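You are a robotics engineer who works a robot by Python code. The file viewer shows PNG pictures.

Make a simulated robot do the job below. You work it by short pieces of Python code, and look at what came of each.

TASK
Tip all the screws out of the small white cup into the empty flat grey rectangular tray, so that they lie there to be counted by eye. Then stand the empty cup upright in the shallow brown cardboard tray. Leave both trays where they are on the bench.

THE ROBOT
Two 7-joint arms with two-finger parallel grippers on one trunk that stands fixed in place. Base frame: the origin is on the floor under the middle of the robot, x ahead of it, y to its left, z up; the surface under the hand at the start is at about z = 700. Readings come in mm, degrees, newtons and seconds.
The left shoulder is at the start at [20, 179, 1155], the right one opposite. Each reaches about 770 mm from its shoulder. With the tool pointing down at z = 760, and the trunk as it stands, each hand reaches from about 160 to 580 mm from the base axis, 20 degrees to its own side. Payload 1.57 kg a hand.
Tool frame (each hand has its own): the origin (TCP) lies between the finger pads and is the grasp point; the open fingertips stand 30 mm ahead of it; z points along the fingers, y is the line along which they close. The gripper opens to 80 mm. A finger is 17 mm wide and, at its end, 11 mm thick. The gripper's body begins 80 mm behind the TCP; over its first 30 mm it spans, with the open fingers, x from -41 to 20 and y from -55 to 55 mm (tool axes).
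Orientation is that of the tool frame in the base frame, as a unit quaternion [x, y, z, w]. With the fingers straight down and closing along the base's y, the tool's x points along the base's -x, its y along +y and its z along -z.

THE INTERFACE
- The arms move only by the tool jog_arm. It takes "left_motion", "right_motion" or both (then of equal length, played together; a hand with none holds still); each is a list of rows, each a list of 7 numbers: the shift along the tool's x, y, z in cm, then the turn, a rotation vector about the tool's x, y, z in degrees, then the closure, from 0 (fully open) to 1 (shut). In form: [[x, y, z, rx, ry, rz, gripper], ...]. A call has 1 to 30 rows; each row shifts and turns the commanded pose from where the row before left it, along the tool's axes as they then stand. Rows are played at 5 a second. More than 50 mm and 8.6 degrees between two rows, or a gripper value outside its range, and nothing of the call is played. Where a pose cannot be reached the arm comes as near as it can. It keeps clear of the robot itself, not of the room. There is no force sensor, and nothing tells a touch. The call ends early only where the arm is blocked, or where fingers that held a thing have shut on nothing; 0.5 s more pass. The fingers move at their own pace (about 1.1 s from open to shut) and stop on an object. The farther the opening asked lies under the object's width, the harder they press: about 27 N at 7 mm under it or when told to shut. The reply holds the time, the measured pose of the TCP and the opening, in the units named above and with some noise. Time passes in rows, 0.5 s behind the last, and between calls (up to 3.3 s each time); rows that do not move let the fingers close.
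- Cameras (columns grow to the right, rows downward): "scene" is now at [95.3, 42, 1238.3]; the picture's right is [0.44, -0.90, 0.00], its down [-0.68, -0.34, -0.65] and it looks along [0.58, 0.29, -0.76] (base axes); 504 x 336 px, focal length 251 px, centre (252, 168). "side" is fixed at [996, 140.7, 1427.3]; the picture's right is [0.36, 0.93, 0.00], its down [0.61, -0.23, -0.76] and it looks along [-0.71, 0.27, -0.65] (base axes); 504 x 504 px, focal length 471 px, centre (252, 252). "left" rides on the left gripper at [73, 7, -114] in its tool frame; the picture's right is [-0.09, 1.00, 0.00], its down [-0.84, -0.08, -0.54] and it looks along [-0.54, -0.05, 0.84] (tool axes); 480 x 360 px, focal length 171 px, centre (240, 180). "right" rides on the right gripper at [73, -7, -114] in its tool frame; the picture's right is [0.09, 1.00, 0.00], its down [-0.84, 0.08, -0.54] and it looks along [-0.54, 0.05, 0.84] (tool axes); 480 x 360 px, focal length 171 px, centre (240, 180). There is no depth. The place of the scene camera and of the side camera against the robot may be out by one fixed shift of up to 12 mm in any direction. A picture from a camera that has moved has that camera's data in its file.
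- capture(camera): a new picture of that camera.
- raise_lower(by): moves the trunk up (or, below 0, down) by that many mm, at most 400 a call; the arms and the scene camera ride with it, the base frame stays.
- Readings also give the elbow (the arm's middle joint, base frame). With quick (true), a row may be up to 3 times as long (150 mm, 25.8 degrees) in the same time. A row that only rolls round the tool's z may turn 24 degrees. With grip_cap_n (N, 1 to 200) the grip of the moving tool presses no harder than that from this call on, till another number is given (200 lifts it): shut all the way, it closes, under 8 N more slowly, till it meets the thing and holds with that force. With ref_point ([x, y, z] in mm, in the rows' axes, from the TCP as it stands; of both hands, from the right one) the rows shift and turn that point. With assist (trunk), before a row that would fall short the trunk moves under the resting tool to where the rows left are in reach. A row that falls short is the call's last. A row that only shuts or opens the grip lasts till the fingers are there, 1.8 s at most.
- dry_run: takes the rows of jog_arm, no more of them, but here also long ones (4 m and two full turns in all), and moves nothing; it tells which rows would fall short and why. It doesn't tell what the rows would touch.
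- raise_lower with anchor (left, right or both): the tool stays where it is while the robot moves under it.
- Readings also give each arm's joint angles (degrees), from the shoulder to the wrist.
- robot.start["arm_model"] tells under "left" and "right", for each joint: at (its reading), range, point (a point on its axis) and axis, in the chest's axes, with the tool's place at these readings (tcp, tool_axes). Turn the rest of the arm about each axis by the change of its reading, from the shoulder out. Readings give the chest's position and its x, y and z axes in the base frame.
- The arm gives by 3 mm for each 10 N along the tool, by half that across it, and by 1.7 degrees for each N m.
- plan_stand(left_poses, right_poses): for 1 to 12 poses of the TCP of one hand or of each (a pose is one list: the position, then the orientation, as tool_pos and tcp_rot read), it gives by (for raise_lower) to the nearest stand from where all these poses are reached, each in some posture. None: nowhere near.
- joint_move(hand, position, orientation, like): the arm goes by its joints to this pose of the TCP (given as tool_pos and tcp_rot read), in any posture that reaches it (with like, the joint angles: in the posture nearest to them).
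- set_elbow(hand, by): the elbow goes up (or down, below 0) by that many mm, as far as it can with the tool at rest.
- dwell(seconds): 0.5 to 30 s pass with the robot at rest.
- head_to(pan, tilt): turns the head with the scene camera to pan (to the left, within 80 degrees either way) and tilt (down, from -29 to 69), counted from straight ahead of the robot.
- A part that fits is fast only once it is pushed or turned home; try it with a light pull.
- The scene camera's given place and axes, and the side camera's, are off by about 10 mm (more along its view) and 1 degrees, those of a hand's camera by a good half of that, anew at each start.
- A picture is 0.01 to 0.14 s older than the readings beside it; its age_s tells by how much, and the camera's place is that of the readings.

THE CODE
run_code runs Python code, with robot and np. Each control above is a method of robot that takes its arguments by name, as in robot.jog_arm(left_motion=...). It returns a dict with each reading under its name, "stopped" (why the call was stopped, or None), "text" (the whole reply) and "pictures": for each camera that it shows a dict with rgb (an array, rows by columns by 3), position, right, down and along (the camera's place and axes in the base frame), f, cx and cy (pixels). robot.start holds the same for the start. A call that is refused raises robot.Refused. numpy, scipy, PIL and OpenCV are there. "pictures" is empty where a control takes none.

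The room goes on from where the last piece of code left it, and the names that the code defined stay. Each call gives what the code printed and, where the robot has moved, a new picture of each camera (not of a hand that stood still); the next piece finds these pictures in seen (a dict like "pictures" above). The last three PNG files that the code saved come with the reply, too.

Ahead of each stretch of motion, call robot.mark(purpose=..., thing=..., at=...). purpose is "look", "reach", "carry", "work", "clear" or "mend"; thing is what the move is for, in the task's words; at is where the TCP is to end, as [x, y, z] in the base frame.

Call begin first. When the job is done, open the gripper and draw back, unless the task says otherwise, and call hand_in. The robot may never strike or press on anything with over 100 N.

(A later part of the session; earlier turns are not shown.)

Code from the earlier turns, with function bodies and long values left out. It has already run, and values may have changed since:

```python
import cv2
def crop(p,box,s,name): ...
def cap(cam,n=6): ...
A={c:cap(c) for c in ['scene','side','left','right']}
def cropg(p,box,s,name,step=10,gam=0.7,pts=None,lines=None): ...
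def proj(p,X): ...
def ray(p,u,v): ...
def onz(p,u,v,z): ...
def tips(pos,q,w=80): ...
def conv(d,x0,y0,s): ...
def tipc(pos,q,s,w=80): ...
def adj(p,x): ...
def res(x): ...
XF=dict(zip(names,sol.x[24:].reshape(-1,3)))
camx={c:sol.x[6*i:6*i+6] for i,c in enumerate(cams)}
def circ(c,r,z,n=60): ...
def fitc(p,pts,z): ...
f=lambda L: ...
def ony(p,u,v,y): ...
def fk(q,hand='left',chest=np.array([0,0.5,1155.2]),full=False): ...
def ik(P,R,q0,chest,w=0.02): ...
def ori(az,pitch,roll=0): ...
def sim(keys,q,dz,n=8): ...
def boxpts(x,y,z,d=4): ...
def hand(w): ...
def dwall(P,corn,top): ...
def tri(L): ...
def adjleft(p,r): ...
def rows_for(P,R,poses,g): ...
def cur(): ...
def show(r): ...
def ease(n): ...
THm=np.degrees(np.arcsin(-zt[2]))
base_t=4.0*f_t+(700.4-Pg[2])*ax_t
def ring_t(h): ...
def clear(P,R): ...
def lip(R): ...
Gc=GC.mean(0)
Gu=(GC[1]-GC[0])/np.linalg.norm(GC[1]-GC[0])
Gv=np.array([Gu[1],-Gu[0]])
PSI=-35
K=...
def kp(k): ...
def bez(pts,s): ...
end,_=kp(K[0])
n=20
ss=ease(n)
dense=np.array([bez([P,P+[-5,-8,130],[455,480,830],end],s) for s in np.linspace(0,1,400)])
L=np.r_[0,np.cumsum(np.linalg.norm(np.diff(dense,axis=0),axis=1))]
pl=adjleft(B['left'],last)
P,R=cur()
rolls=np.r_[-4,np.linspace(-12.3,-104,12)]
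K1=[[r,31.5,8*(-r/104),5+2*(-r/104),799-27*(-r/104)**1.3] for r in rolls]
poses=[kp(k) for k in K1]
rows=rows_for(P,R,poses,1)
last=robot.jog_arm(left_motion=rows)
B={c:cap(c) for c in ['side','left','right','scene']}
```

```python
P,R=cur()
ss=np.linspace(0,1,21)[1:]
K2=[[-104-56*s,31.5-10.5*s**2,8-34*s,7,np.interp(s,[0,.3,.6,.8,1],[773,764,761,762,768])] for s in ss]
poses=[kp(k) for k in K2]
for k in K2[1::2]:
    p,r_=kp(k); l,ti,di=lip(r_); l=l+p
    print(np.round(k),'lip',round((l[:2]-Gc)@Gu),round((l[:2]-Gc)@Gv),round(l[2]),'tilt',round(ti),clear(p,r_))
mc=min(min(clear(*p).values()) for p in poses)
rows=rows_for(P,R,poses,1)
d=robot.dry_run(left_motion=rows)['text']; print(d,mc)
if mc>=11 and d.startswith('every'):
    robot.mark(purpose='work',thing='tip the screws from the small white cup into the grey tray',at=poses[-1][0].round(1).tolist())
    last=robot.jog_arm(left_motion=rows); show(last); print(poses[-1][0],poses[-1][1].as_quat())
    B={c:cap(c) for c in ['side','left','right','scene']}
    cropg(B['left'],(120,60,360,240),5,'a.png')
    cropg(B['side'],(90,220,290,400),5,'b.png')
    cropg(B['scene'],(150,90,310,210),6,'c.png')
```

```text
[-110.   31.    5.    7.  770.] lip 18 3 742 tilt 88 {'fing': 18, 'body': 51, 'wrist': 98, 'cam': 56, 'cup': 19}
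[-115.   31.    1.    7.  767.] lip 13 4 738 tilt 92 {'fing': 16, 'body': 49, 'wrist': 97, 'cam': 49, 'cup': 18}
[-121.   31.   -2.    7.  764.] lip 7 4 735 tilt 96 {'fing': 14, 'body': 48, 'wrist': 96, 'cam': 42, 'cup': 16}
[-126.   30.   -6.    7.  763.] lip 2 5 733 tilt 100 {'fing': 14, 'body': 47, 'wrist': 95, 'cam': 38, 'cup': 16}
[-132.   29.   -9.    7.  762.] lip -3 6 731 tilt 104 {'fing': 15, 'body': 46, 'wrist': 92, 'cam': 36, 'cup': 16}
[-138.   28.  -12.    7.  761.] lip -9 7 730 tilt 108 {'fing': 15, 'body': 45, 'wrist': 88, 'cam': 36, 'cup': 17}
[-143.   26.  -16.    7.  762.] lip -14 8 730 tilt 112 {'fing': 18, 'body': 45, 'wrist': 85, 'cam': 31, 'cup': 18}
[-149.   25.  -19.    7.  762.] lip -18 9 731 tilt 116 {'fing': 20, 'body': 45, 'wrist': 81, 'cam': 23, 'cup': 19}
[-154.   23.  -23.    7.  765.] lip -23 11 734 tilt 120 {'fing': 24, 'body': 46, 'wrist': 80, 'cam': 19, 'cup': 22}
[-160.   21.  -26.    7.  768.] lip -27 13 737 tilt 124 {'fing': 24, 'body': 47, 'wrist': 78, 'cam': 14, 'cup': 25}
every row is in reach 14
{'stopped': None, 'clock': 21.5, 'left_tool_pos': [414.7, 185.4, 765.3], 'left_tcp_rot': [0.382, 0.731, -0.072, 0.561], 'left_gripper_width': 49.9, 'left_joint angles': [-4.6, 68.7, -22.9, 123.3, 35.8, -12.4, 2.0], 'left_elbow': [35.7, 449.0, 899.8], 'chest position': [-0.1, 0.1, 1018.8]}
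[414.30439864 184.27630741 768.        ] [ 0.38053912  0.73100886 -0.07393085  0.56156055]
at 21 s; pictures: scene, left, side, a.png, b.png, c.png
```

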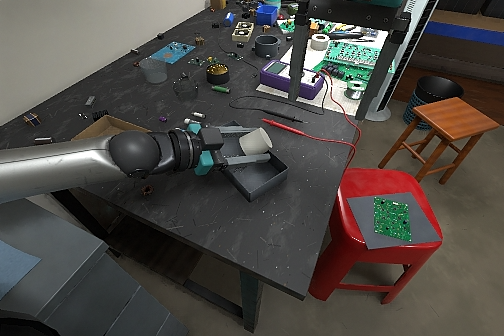

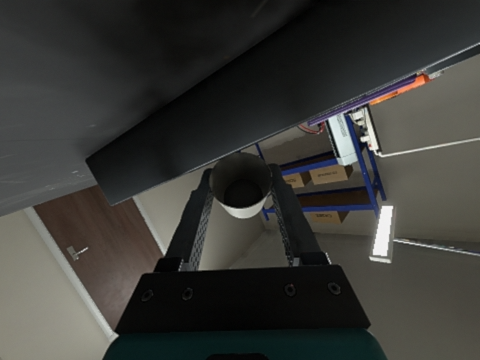

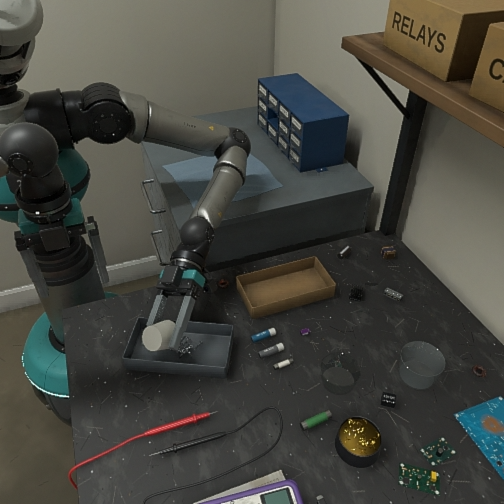

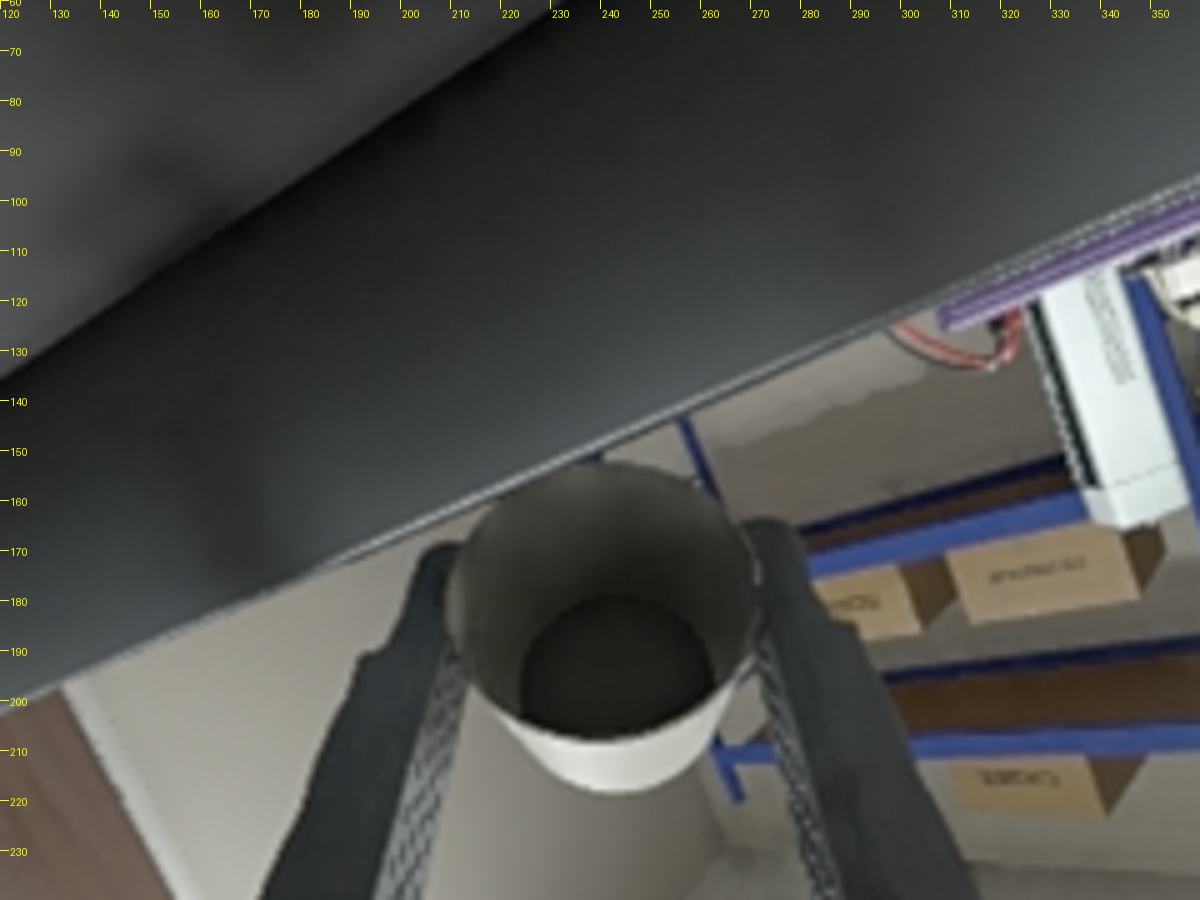

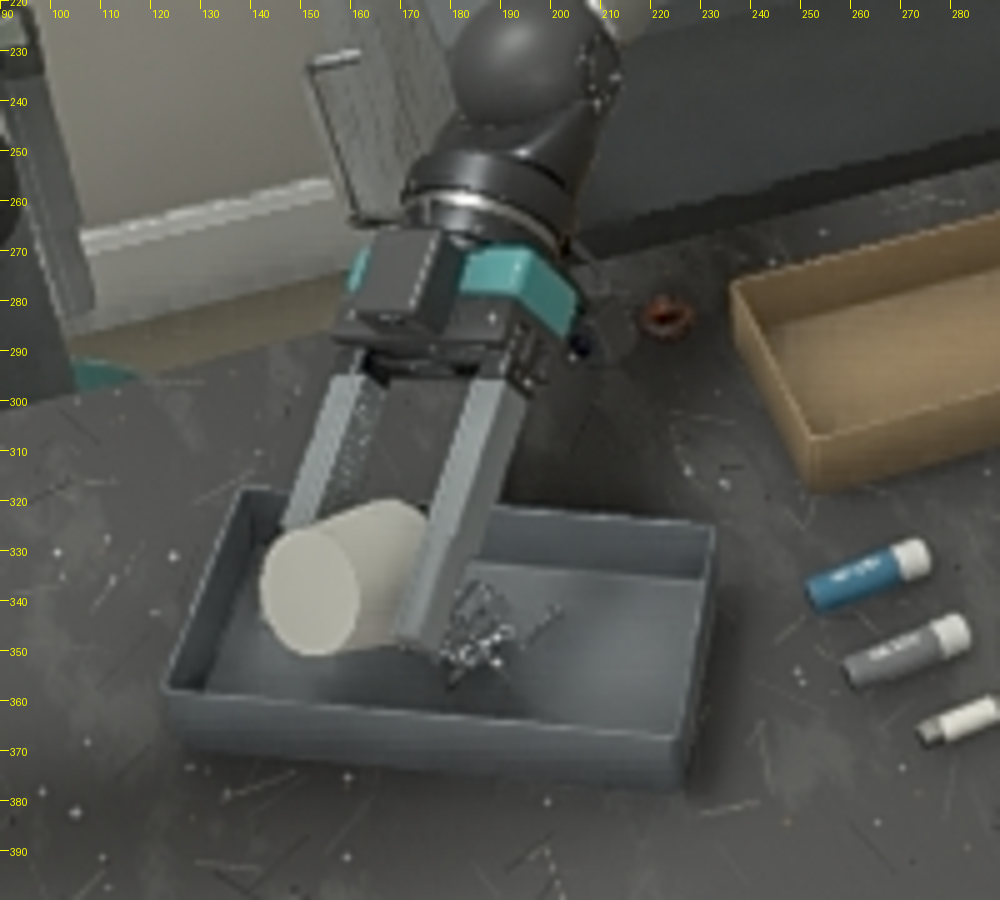

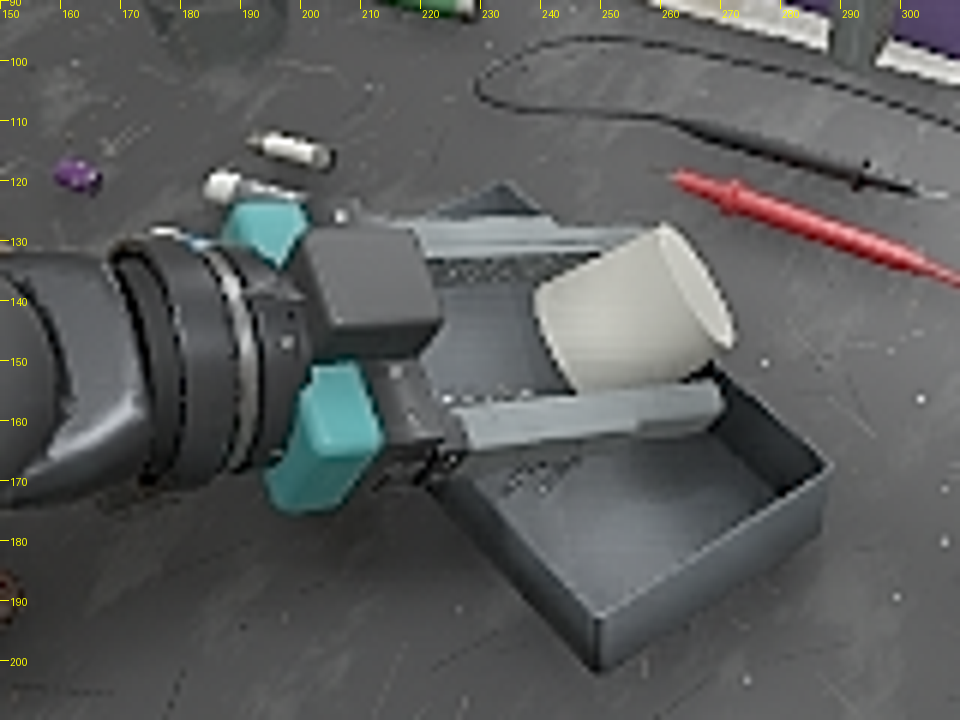

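```python
P,R=cur()
AZP=6
Rp=ori(AZP,THm)
place=np.array([346,452,703.5])-Rp.apply(base_t)
above=place+[0,0,55]
n=22
v=np.minimum(1,np.minimum(np.arange(1,n+1),np.arange(n,0,-1))/3.0); ss=np.cumsum(v)/v.sum()
sm=lambda x:(lambda t:t*t*(3-2*t))(np.clip(x,0,1))
poses=[]
for i,s in enumerate(ss):
    tt=(i+1)/n; m=sm((tt-0.2)/0.8)
    p=P*(1-m)+above*m; p[2]=P[2]+(815-P[2])*sm(tt/0.4)+(above[2]-815)*sm((tt-.6)/.4)
    poses.append((p,ori(PSI+(AZP-PSI)*m,21+(THm-21)*sm(tt/0.4),-160*(1-s))))
rows=rows_for(P,R,poses,1)
mcs=[min(clear(*p).values()) for p in poses]; print(mcs,place,np.linalg.norm(np.array(rows)[:,3:6],axis=1).max())
d=robot.dry_run(left_motion=rows)['text']; print(d)
q=np.array(last['left_joint angles'])
for i,(p,r_) in enumerate(poses+[(place,Rp)]):
    q,e=ik(p,r_,q,np.array([0,0,1018.8]),w=0.1)
    if i%3==1: print(q.round(),fk(q,chest=np.array([0,0,1018.8]),full=True)[2][[3,5]].round().tolist())
```

```text
[16, 26, 29, 33, 38, 45, 49, 48, 43, 37, 33, 35, 45, 36, 34, 37, 37, 36, 34, 34, 33, 33] [342.02191242 451.58188615 736.7       ] 8.180545192923177
every row is in reach
[ -2.  71. -25. 124.  34. -14.  -2.] [[42.0, 451.0, 913.0], [256.0, 297.0, 852.0]]
[ 12.  78. -35. 128.  38. -20. -20.] [[58.0, 461.0, 950.0], [261.0, 293.0, 891.0]]
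[ 16.  87. -37. 132.  38. -22. -35.] [[50.0, 469.0, 996.0], [252.0, 305.0, 923.0]]
[ 23.  99. -51. 133.  10. -17. -24.] [[27.0, 470.0, 1050.0], [226.0, 337.0, 925.0]]
[ 33. 107. -67. 132. -12. -17. -22.] [[-5.0, 465.0, 1077.0], [198.0, 373.0, 924.0]]
[ 36. 112. -75. 129. -28. -19. -27.] [[-22.0, 460.0, 1090.0], [177.0, 406.0, 916.0]]
[ 33. 113. -77. 125. -37. -22. -38.] [[-22.0, 458.0, 1097.0], [166.0, 428.0, 905.0]]
[ 30. 104. -82. 118. -48. -28. -39.] [[1.0, 468.0, 1060.0], [164.0, 433.0, 847.0]]
at 21 s; pictures: scene, side
```

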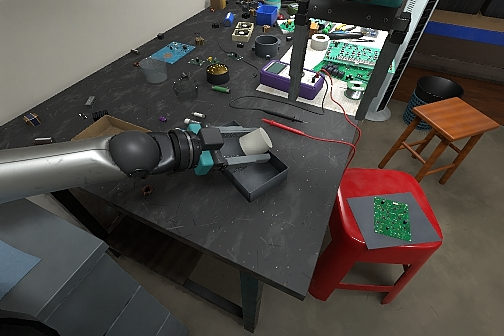

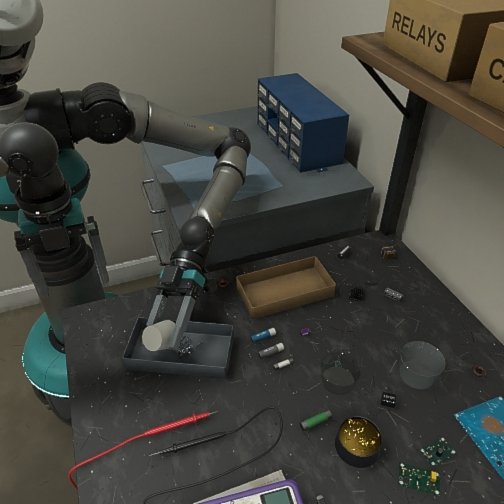

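```python
robot.mark(purpose='carry',thing='empty cup to the brown cardboard tray',at=place.round(1).tolist())
last=robot.jog_arm(left_motion=rows); show(last); print(poses[-1][0],poses[-1][1].as_quat())
B={c:cap(c) for c in ['side','left','right','scene']}
pl=adjleft(B['left'],last)
cropg(B['left'],(100,100,400,290),4,'a.png',lines=[proj(pl,np.array([XF[n] for n in ['B1','B2','B3','B4','B1']]))])
cropg(B['side'],(110,220,350,400),5,'b.png')
cropg(B['scene'],(180,105,310,210),9,'c.png')
```

```text
{'stopped': None, 'clock': 26.3, 'left_tool_pos': [340.6, 451.6, 792.3], 'left_tcp_rot': [0.872, 0.044, 0.486, -0.026], 'left_gripper_width': 49.9, 'left_joint angles': [27.0, 113.6, -73.8, 123.9, -41.6, -23.8, -39.8], 'left_elbow': [-14.5, 457.6, 1104.7], 'chest position': [-0.1, 0.1, 1018.8]}
[342.02191242 451.58188615 791.7       ] [ 0.87138907  0.04566757  0.48779303 -0.02556415]
at 26 s; pictures: scene, left, side, a.png, b.png, c.png
```

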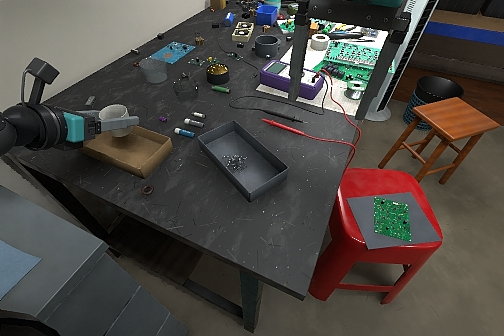

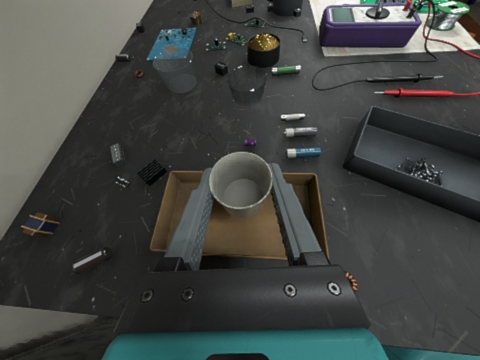

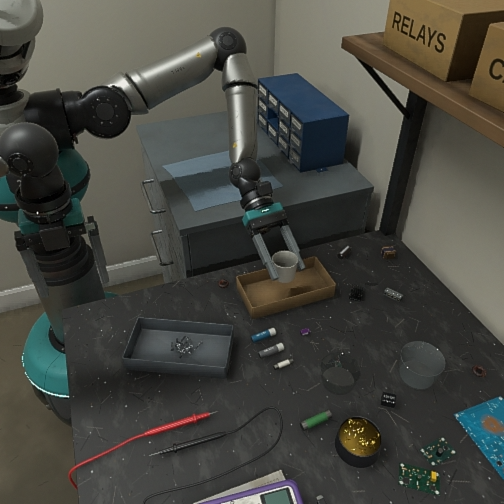

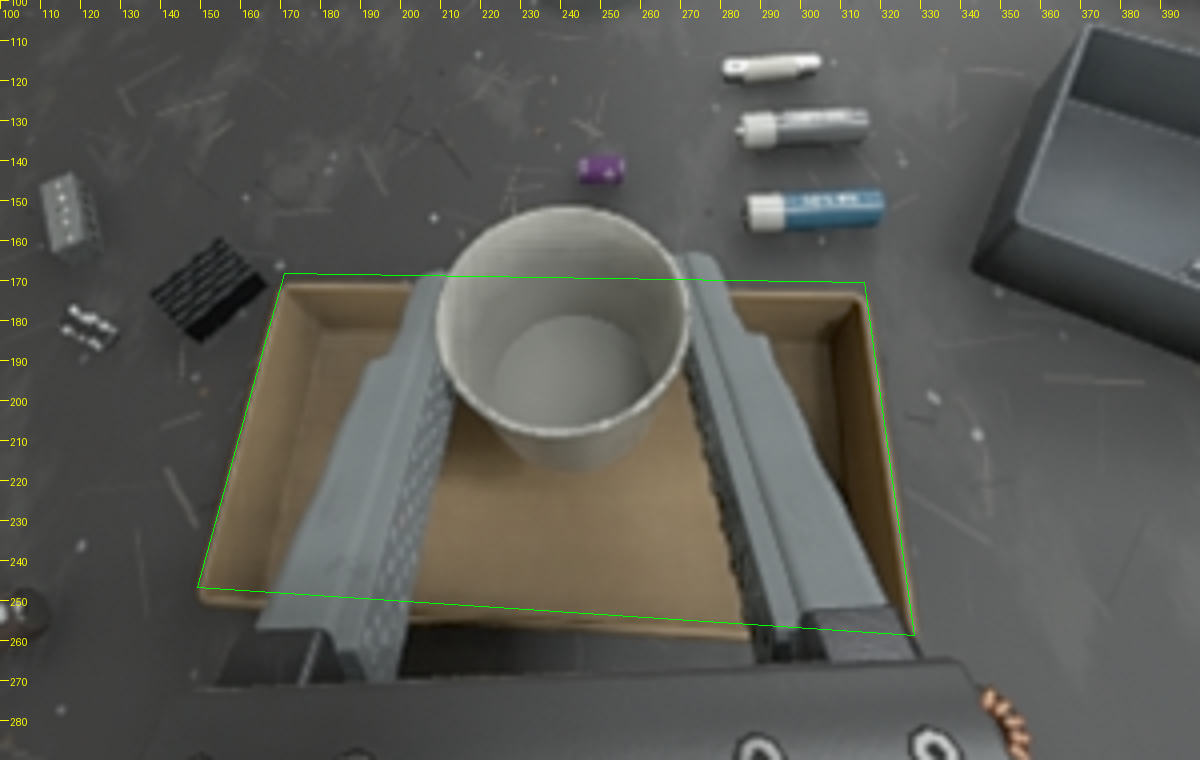

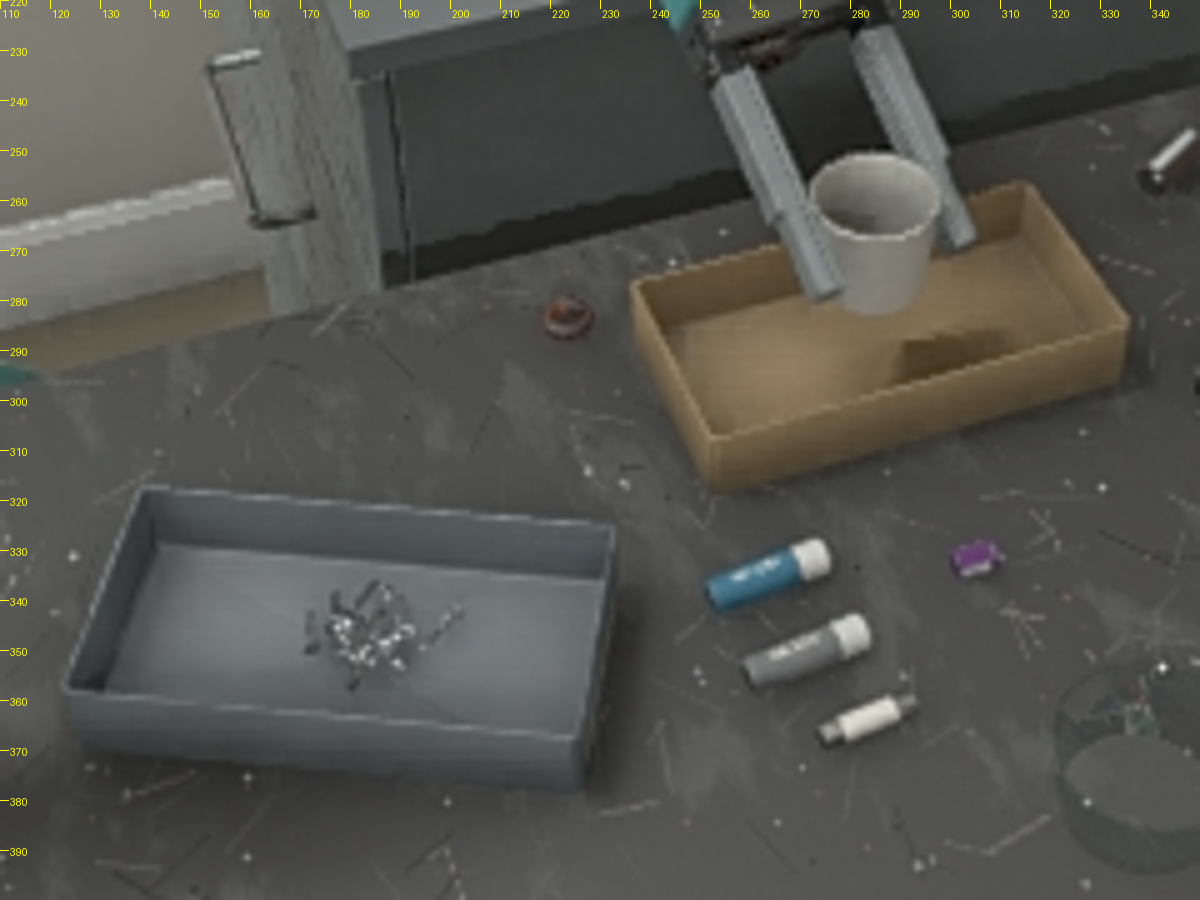

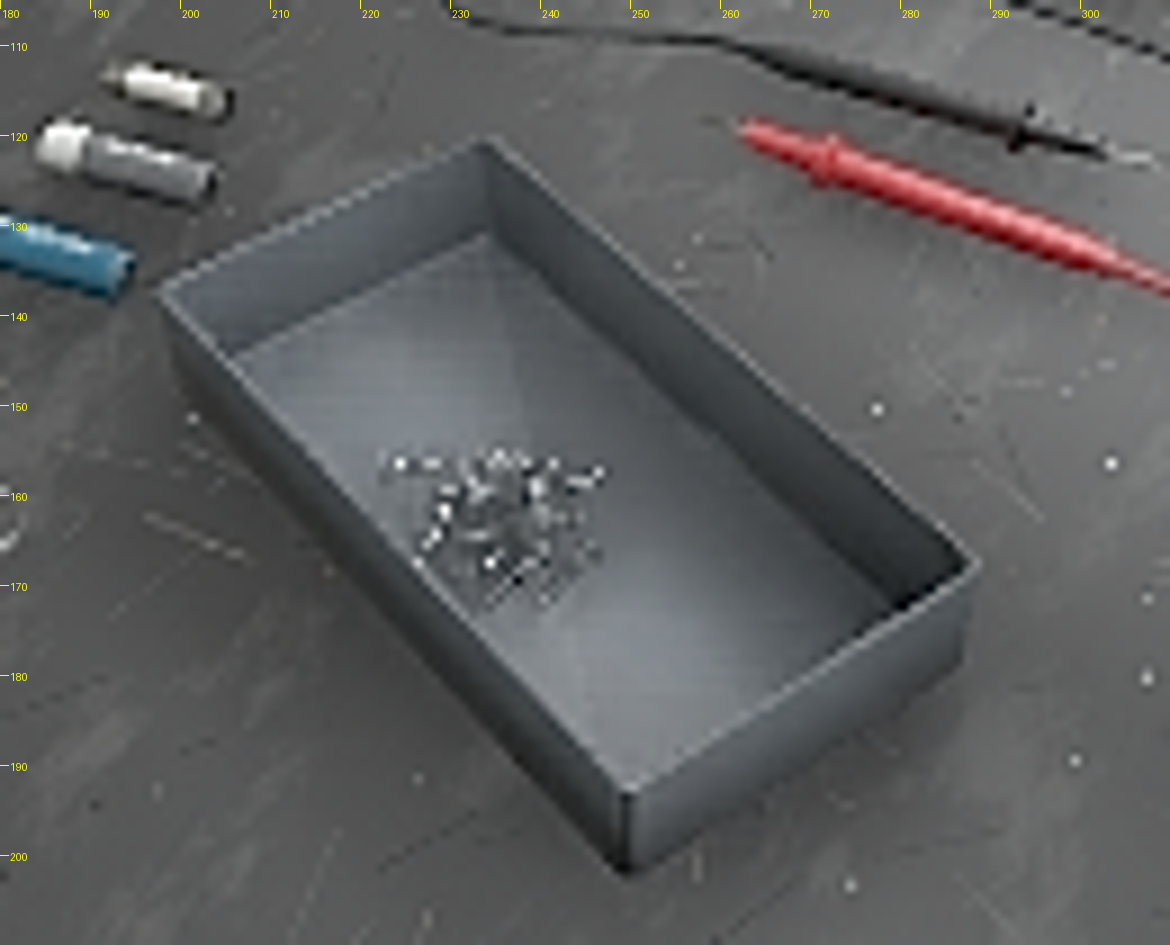

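```python
cropg(B['left'],(380,135,470,205),12,'c.png')
Bprev=B
P,R=cur()
place=np.array([341.5,451.6,735.3])
poses=[(P+(place-P)*s,Rp) for s in [0.12,0.35,0.6,0.8,0.93,1]]
rows=rows_for(P,R,poses,1)
d=robot.dry_run(left_motion=rows)['text']; print(d,clear(place,Rp))
robot.mark(purpose='carry',thing='empty cup to the brown cardboard tray',at=place.tolist())
last=robot.jog_arm(left_motion=rows); show(last)
B={c:cap(c) for c in ['side','left','scene']}
cropg(B['left'],(100,100,400,290),4,'a.png')
cropg(B['side'],(220,220,350,330),8,'b.png')
```

```text
every row is in reach {'fing': 9, 'body': 34, 'wrist': 72, 'cam': 93, 'cup': -1}
{'stopped': None, 'clock': 27.8, 'left_tool_pos': [342.0, 450.0, 738.6], 'left_tcp_rot': [0.871, 0.045, 0.489, -0.025], 'left_gripper_width': 49.9, 'left_joint angles': [26.4, 104.3, -79.2, 117.9, -48.2, -29.0, -37.7], 'left_elbow': [5.3, 469.0, 1059.7], 'chest position': [-0.3, -0.2, 1018.9]}
at 28 s; pictures: scene, left, side, c.png, a.png, b.png
```

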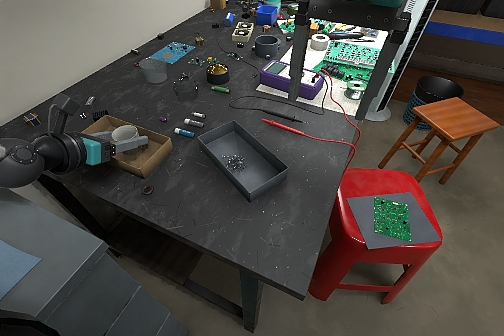

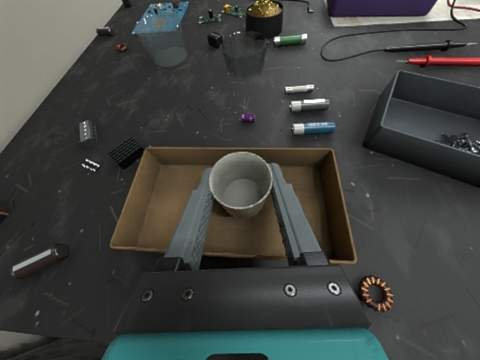

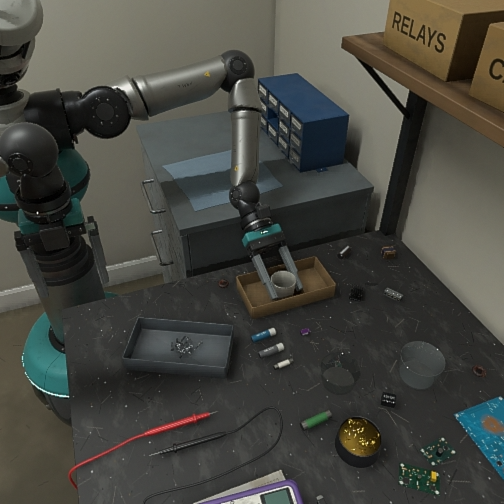

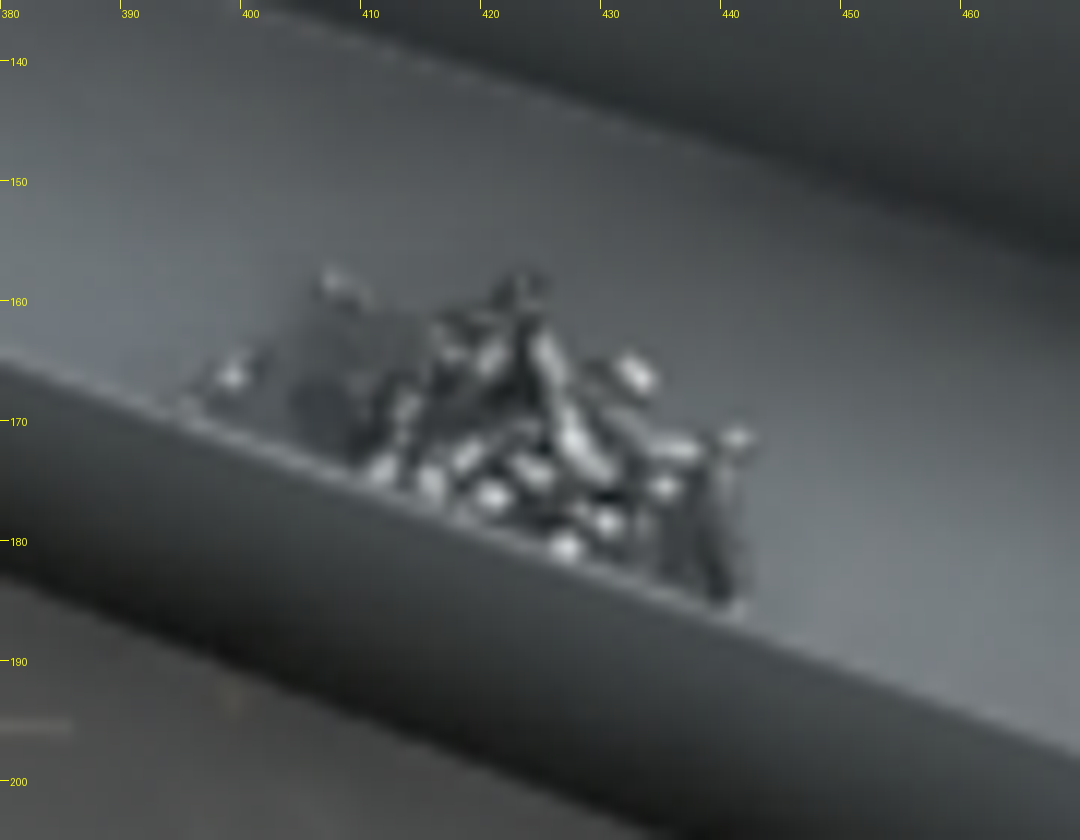

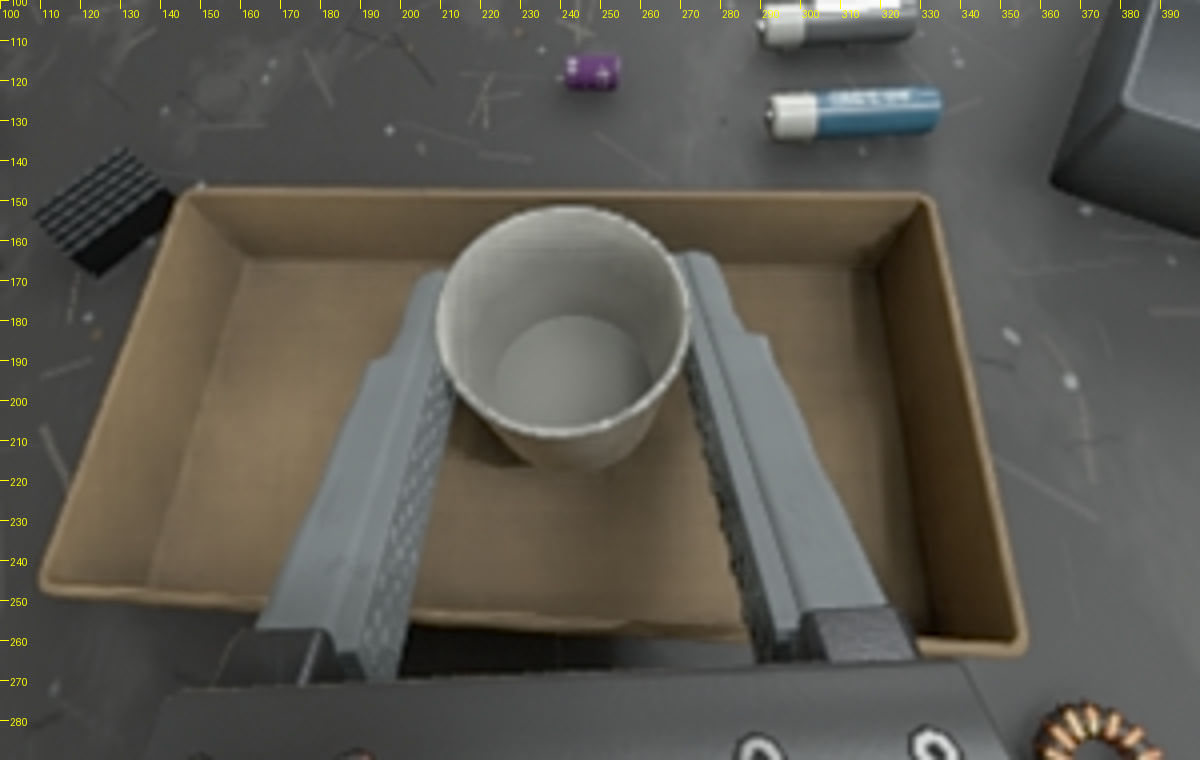

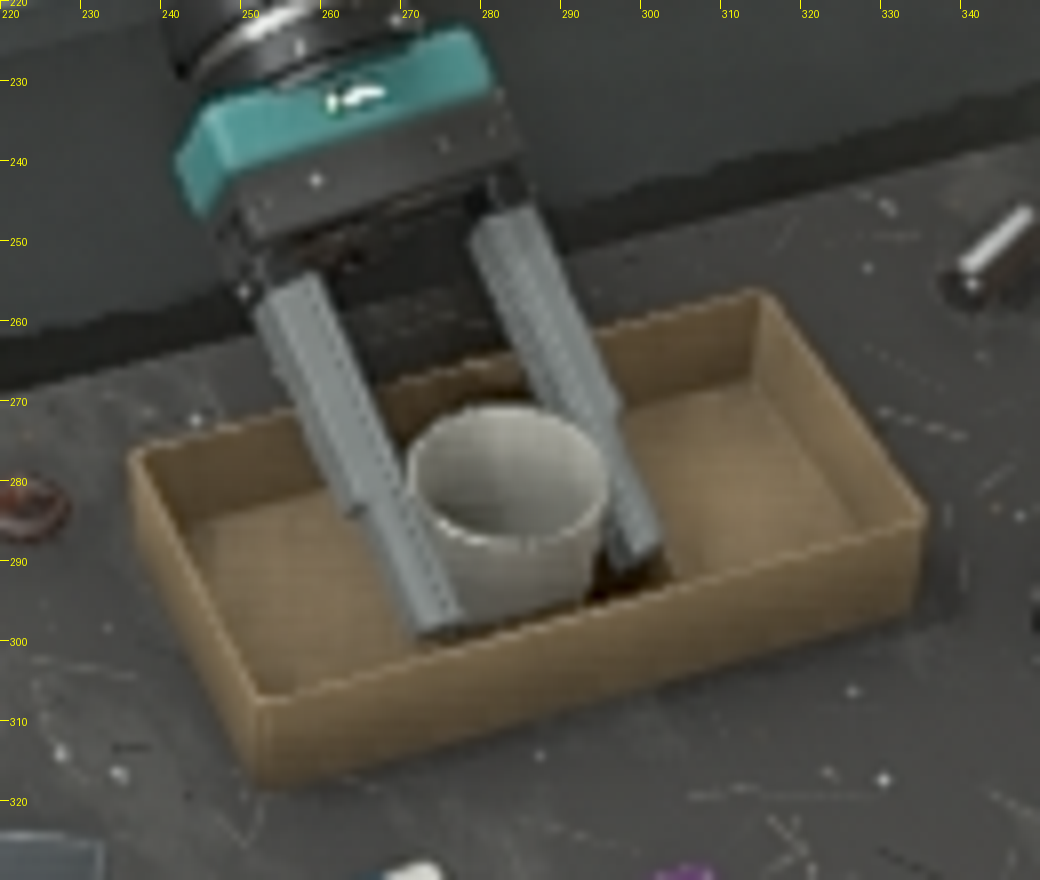

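```python
print('fk now',fk(last['left_joint angles'],chest=np.array(last['chest position']))[0].round(1),'fk grasp',fk([52.1,60.15,-62.4,41.9,30.45,-25.2,-117.9],chest=np.array([-0.1,.1,1018.8]))[0].round(1),'fk above',fk([27.0,113.6,-73.8,123.9,-41.6,-23.8,-39.8],chest=np.array([-0.1,.1,1018.8]))[0].round(1))
pl=adjleft(B['left'],last)
g=lambda u,v:(100+u/4,100+v/4)
print('top inner',[onz(pl,*g(*a),735.3).round(1) for a in [(190,195),(926,202),(1016,640),(52,582)]])
for z in (701,703,705,707): print(z,[onz(pl,*g(*a),z).round(1) for a in [(244,257),(877,268),(932,625),(152,575)]])
ps=adj(B['scene'],camx['scene']); P,R=cur()
cropg(B['scene'],(75,105,185,185),10,'a.png',lines=[proj(ps,P+R.apply(ring_t(0))),proj(ps,P+R.apply(ring_t(45.8)))])
cropg(B['left'],(195,185,285,235),12,'b.png',gam=0.6)
```

```text
fk now [342.  449.8 736.8] fk grasp [514.1 665.8 733.7] fk above [340.9 451.7 791.7]
top inner [array([386.8, 550.9, 735.3]), array([384.7, 368.5, 735.3]), array([292.2, 369.1, 735.3]), array([292.3, 550.5, 735.3])]
701 [array([388.9, 554.5, 701. ]), array([387.2, 368.1, 701. ]), array([295.9, 369.1, 701. ]), array([296.9, 553.3, 701. ])]
703 [array([387.7, 553.2, 703. ]), array([386. , 368.9, 703. ]), array([295.8, 369.9, 703. ]), array([296.8, 551.9, 703. ])]
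705 [array([386.5, 551.8, 705. ]), array([384.8, 369.7, 705. ]), array([295.7, 370.6, 705. ]), array([296.7, 550.6, 705. ])]
707 [array([385.3, 550.4, 707. ]), array([383.6, 370.5, 707. ]), array([295.5, 371.4, 707. ]), array([296.5, 549.2, 707. ])]
at 28 s; pictures: a.png, b.png
```

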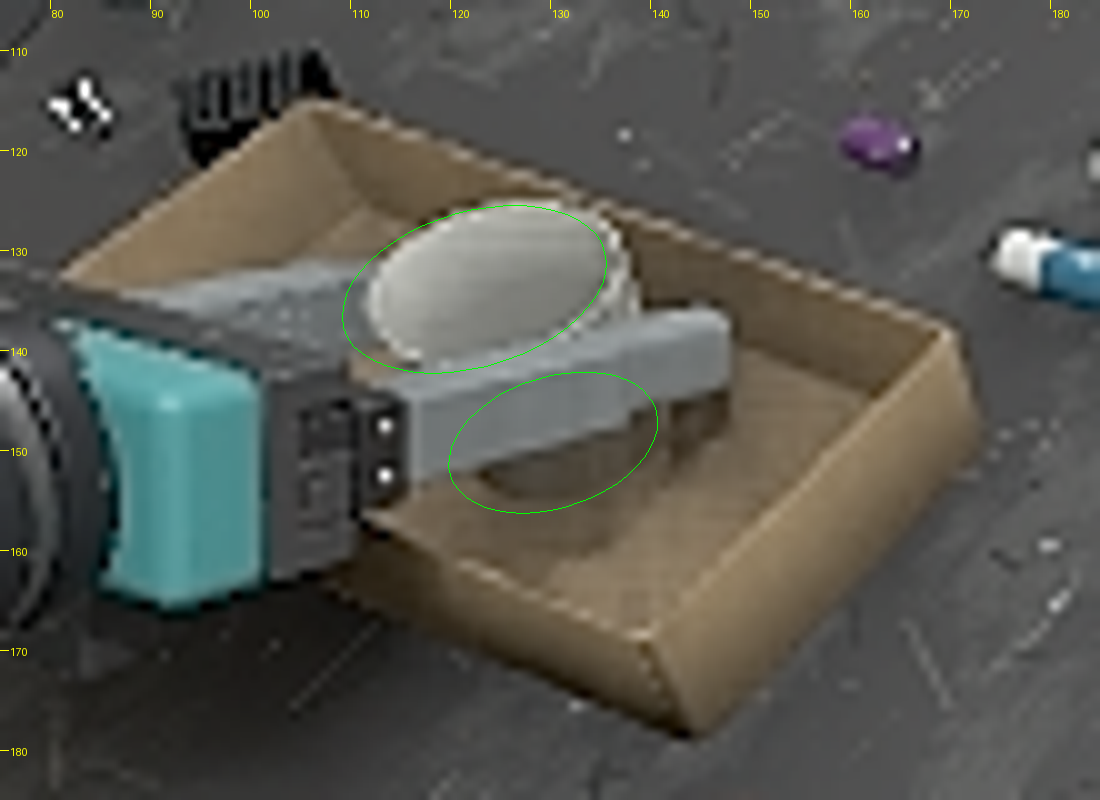

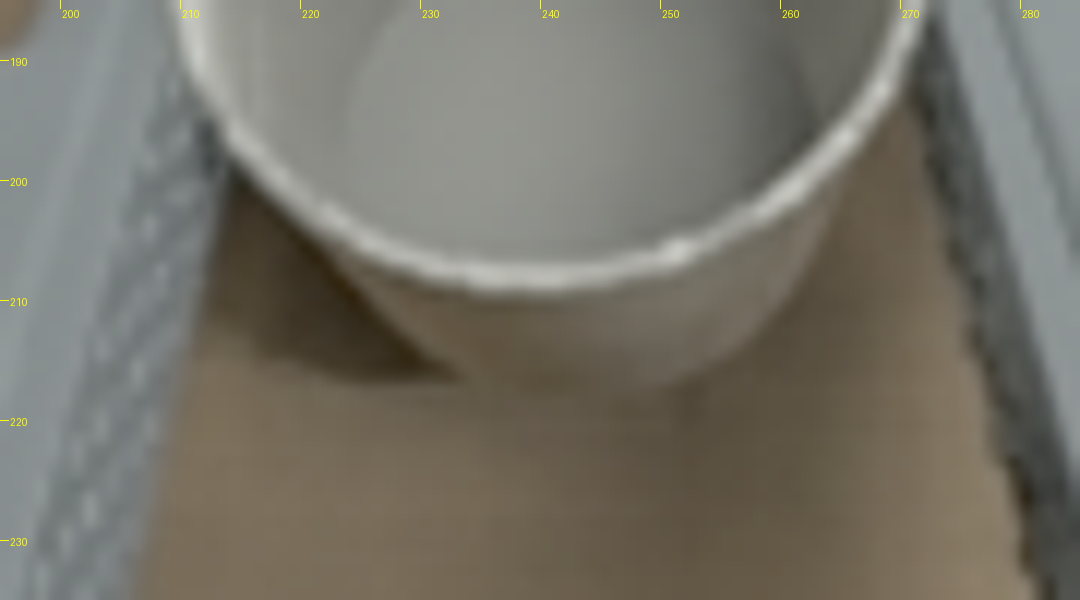

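```python
P,R=cur()
seat=P+[0,0,-1.5]
away=seat+np.array([-25,-2.6,125])
rows_up=rows_for(seat,R,[(seat+(away-seat)*s,R) for s in ease(6)],0)
print(robot.dry_run(left_motion=rows_up)['text'])
last=robot.jog_arm(left_motion=rows_for(P,R,[(seat,R)],1)); show(last)
robot.mark(purpose='clear',thing='empty cup',at=away.round(1).tolist())
last=robot.jog_arm(left_motion=[[0,0,0,0,0,0,0]]+rows_up); show(last)
B={c:cap(c) for c in ['side','left','scene','right']}
cropg(B['left'],(100,100,480,290),3,'a.png')
cropg(B['side'],(60,220,460,440),3,'b.png',step=20)
a=cv2.GaussianBlur(A['side']['rgb'],(0,0),0.7); b=cv2.GaussianBlur(B['side']['rgb'],(0,0),0.7)
b=b*a[380:,80:].mean()/b[380:,80:].mean()
cropg({'rgb':np.abs(a-b)*5},(50,220,504,504),3,'c.png',step=20,gam=1)
```

```text
every row is in reach
{'stopped': None, 'clock': 28.1, 'left_tool_pos': [342.2, 450.1, 738.3], 'left_tcp_rot': [0.869, 0.045, 0.492, -0.026], 'left_gripper_width': 49.9, 'left_joint angles': [26.5, 104.1, -79.5, 117.7, -48.9, -29.5, -37.1], 'left_elbow': [3.8, 466.2, 1062.4], 'chest position': [-0.6, -0.3, 1018.9]}
{'stopped': None, 'clock': 30.4, 'left_tool_pos': [315.9, 448.8, 858.5], 'left_tcp_rot': [0.871, 0.047, 0.489, -0.025], 'left_gripper_width': 80.0, 'left_joint angles': [31.5, 127.6, -73.0, 131.6, -44.4, -17.5, -32.1], 'left_elbow': [-53.6, 423.3, 1155.5], 'chest position': [-0.1, 0.1, 1018.8]}
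at 30 s; pictures: scene, left, side, a.png, b.png, c.png
```

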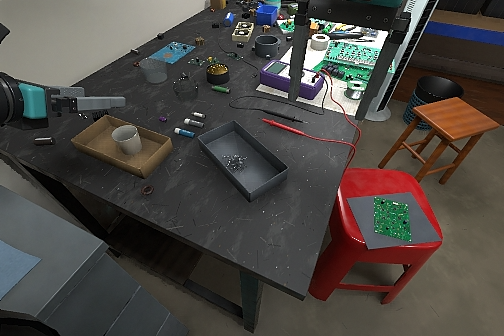

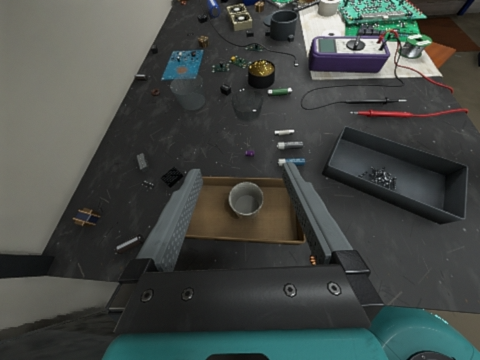

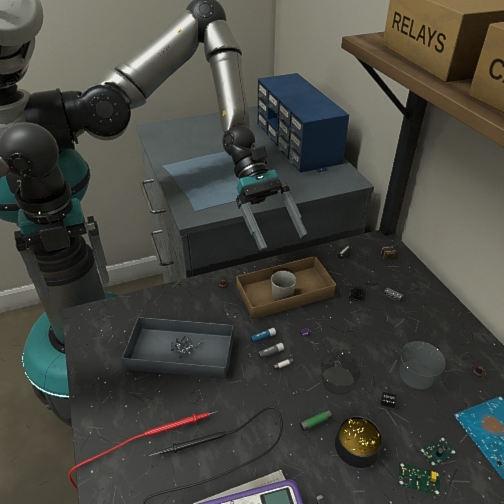

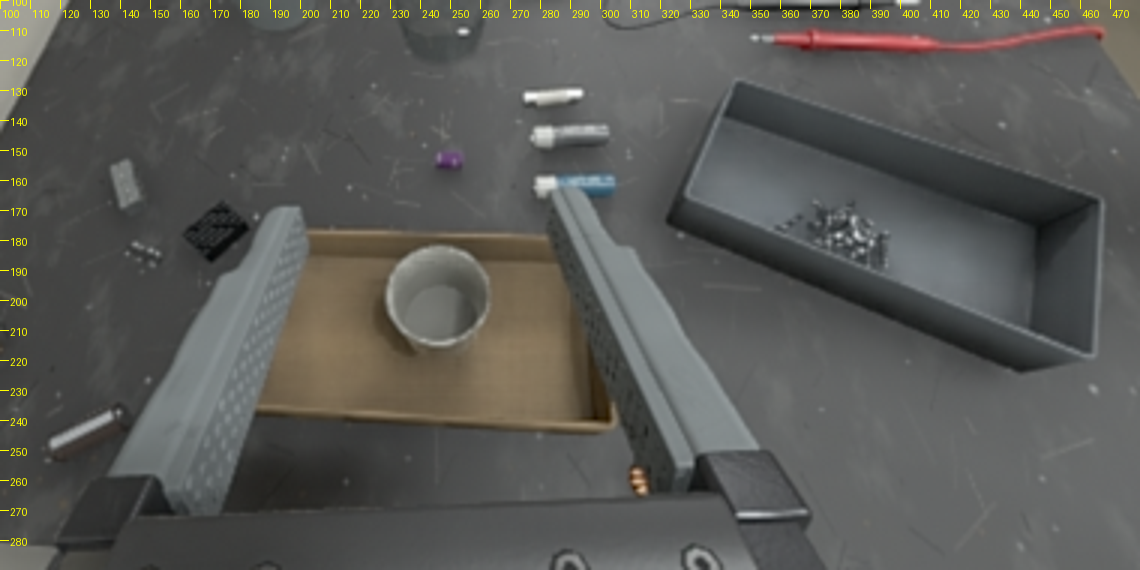

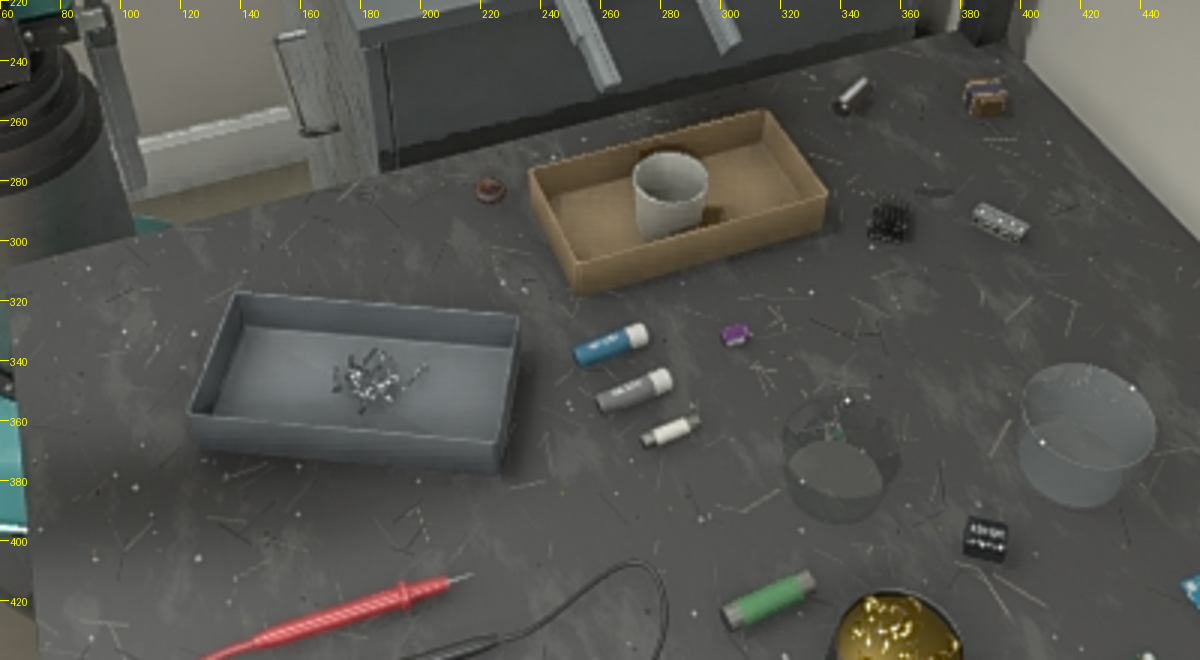

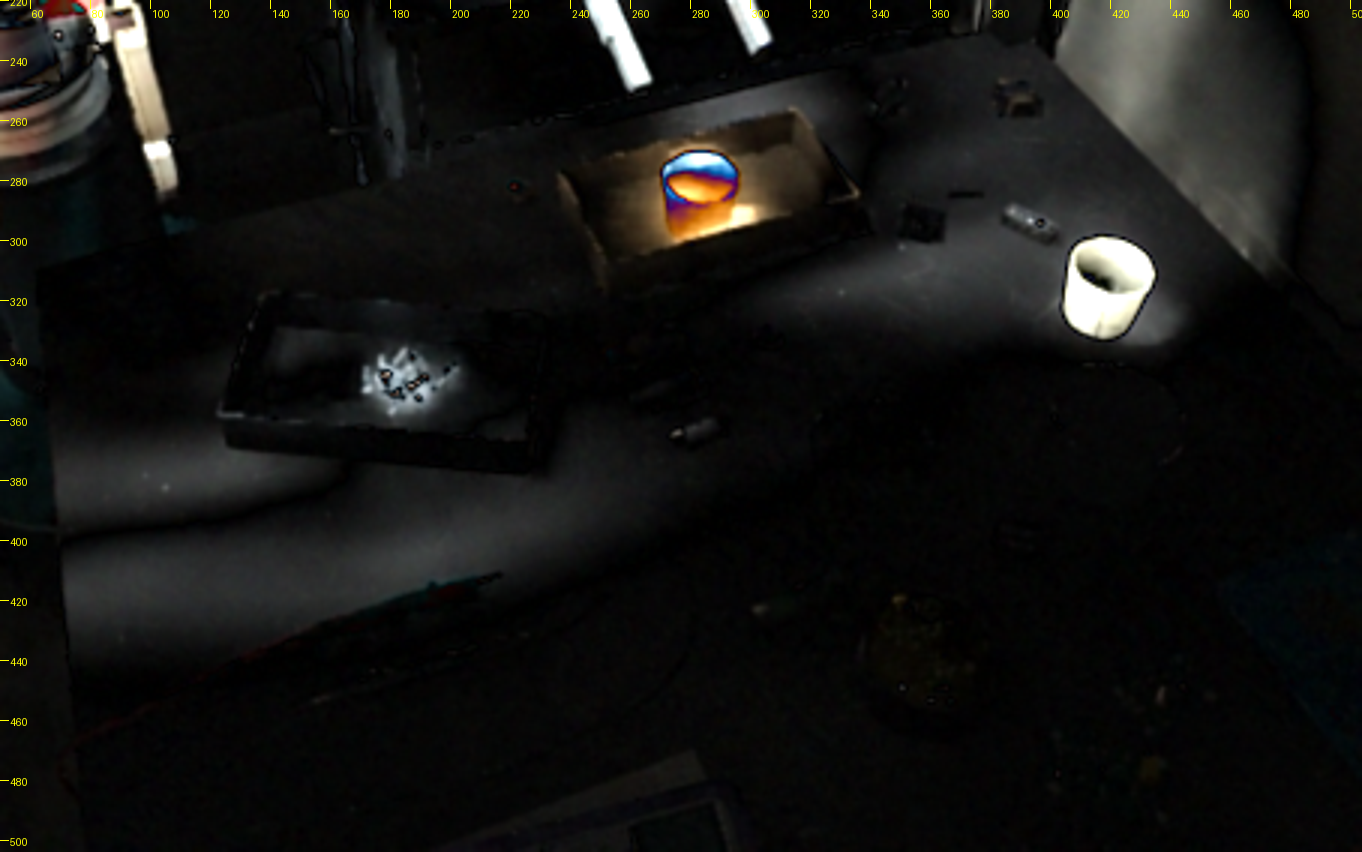

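Request:
hand_in()

```text
Handed in.
```

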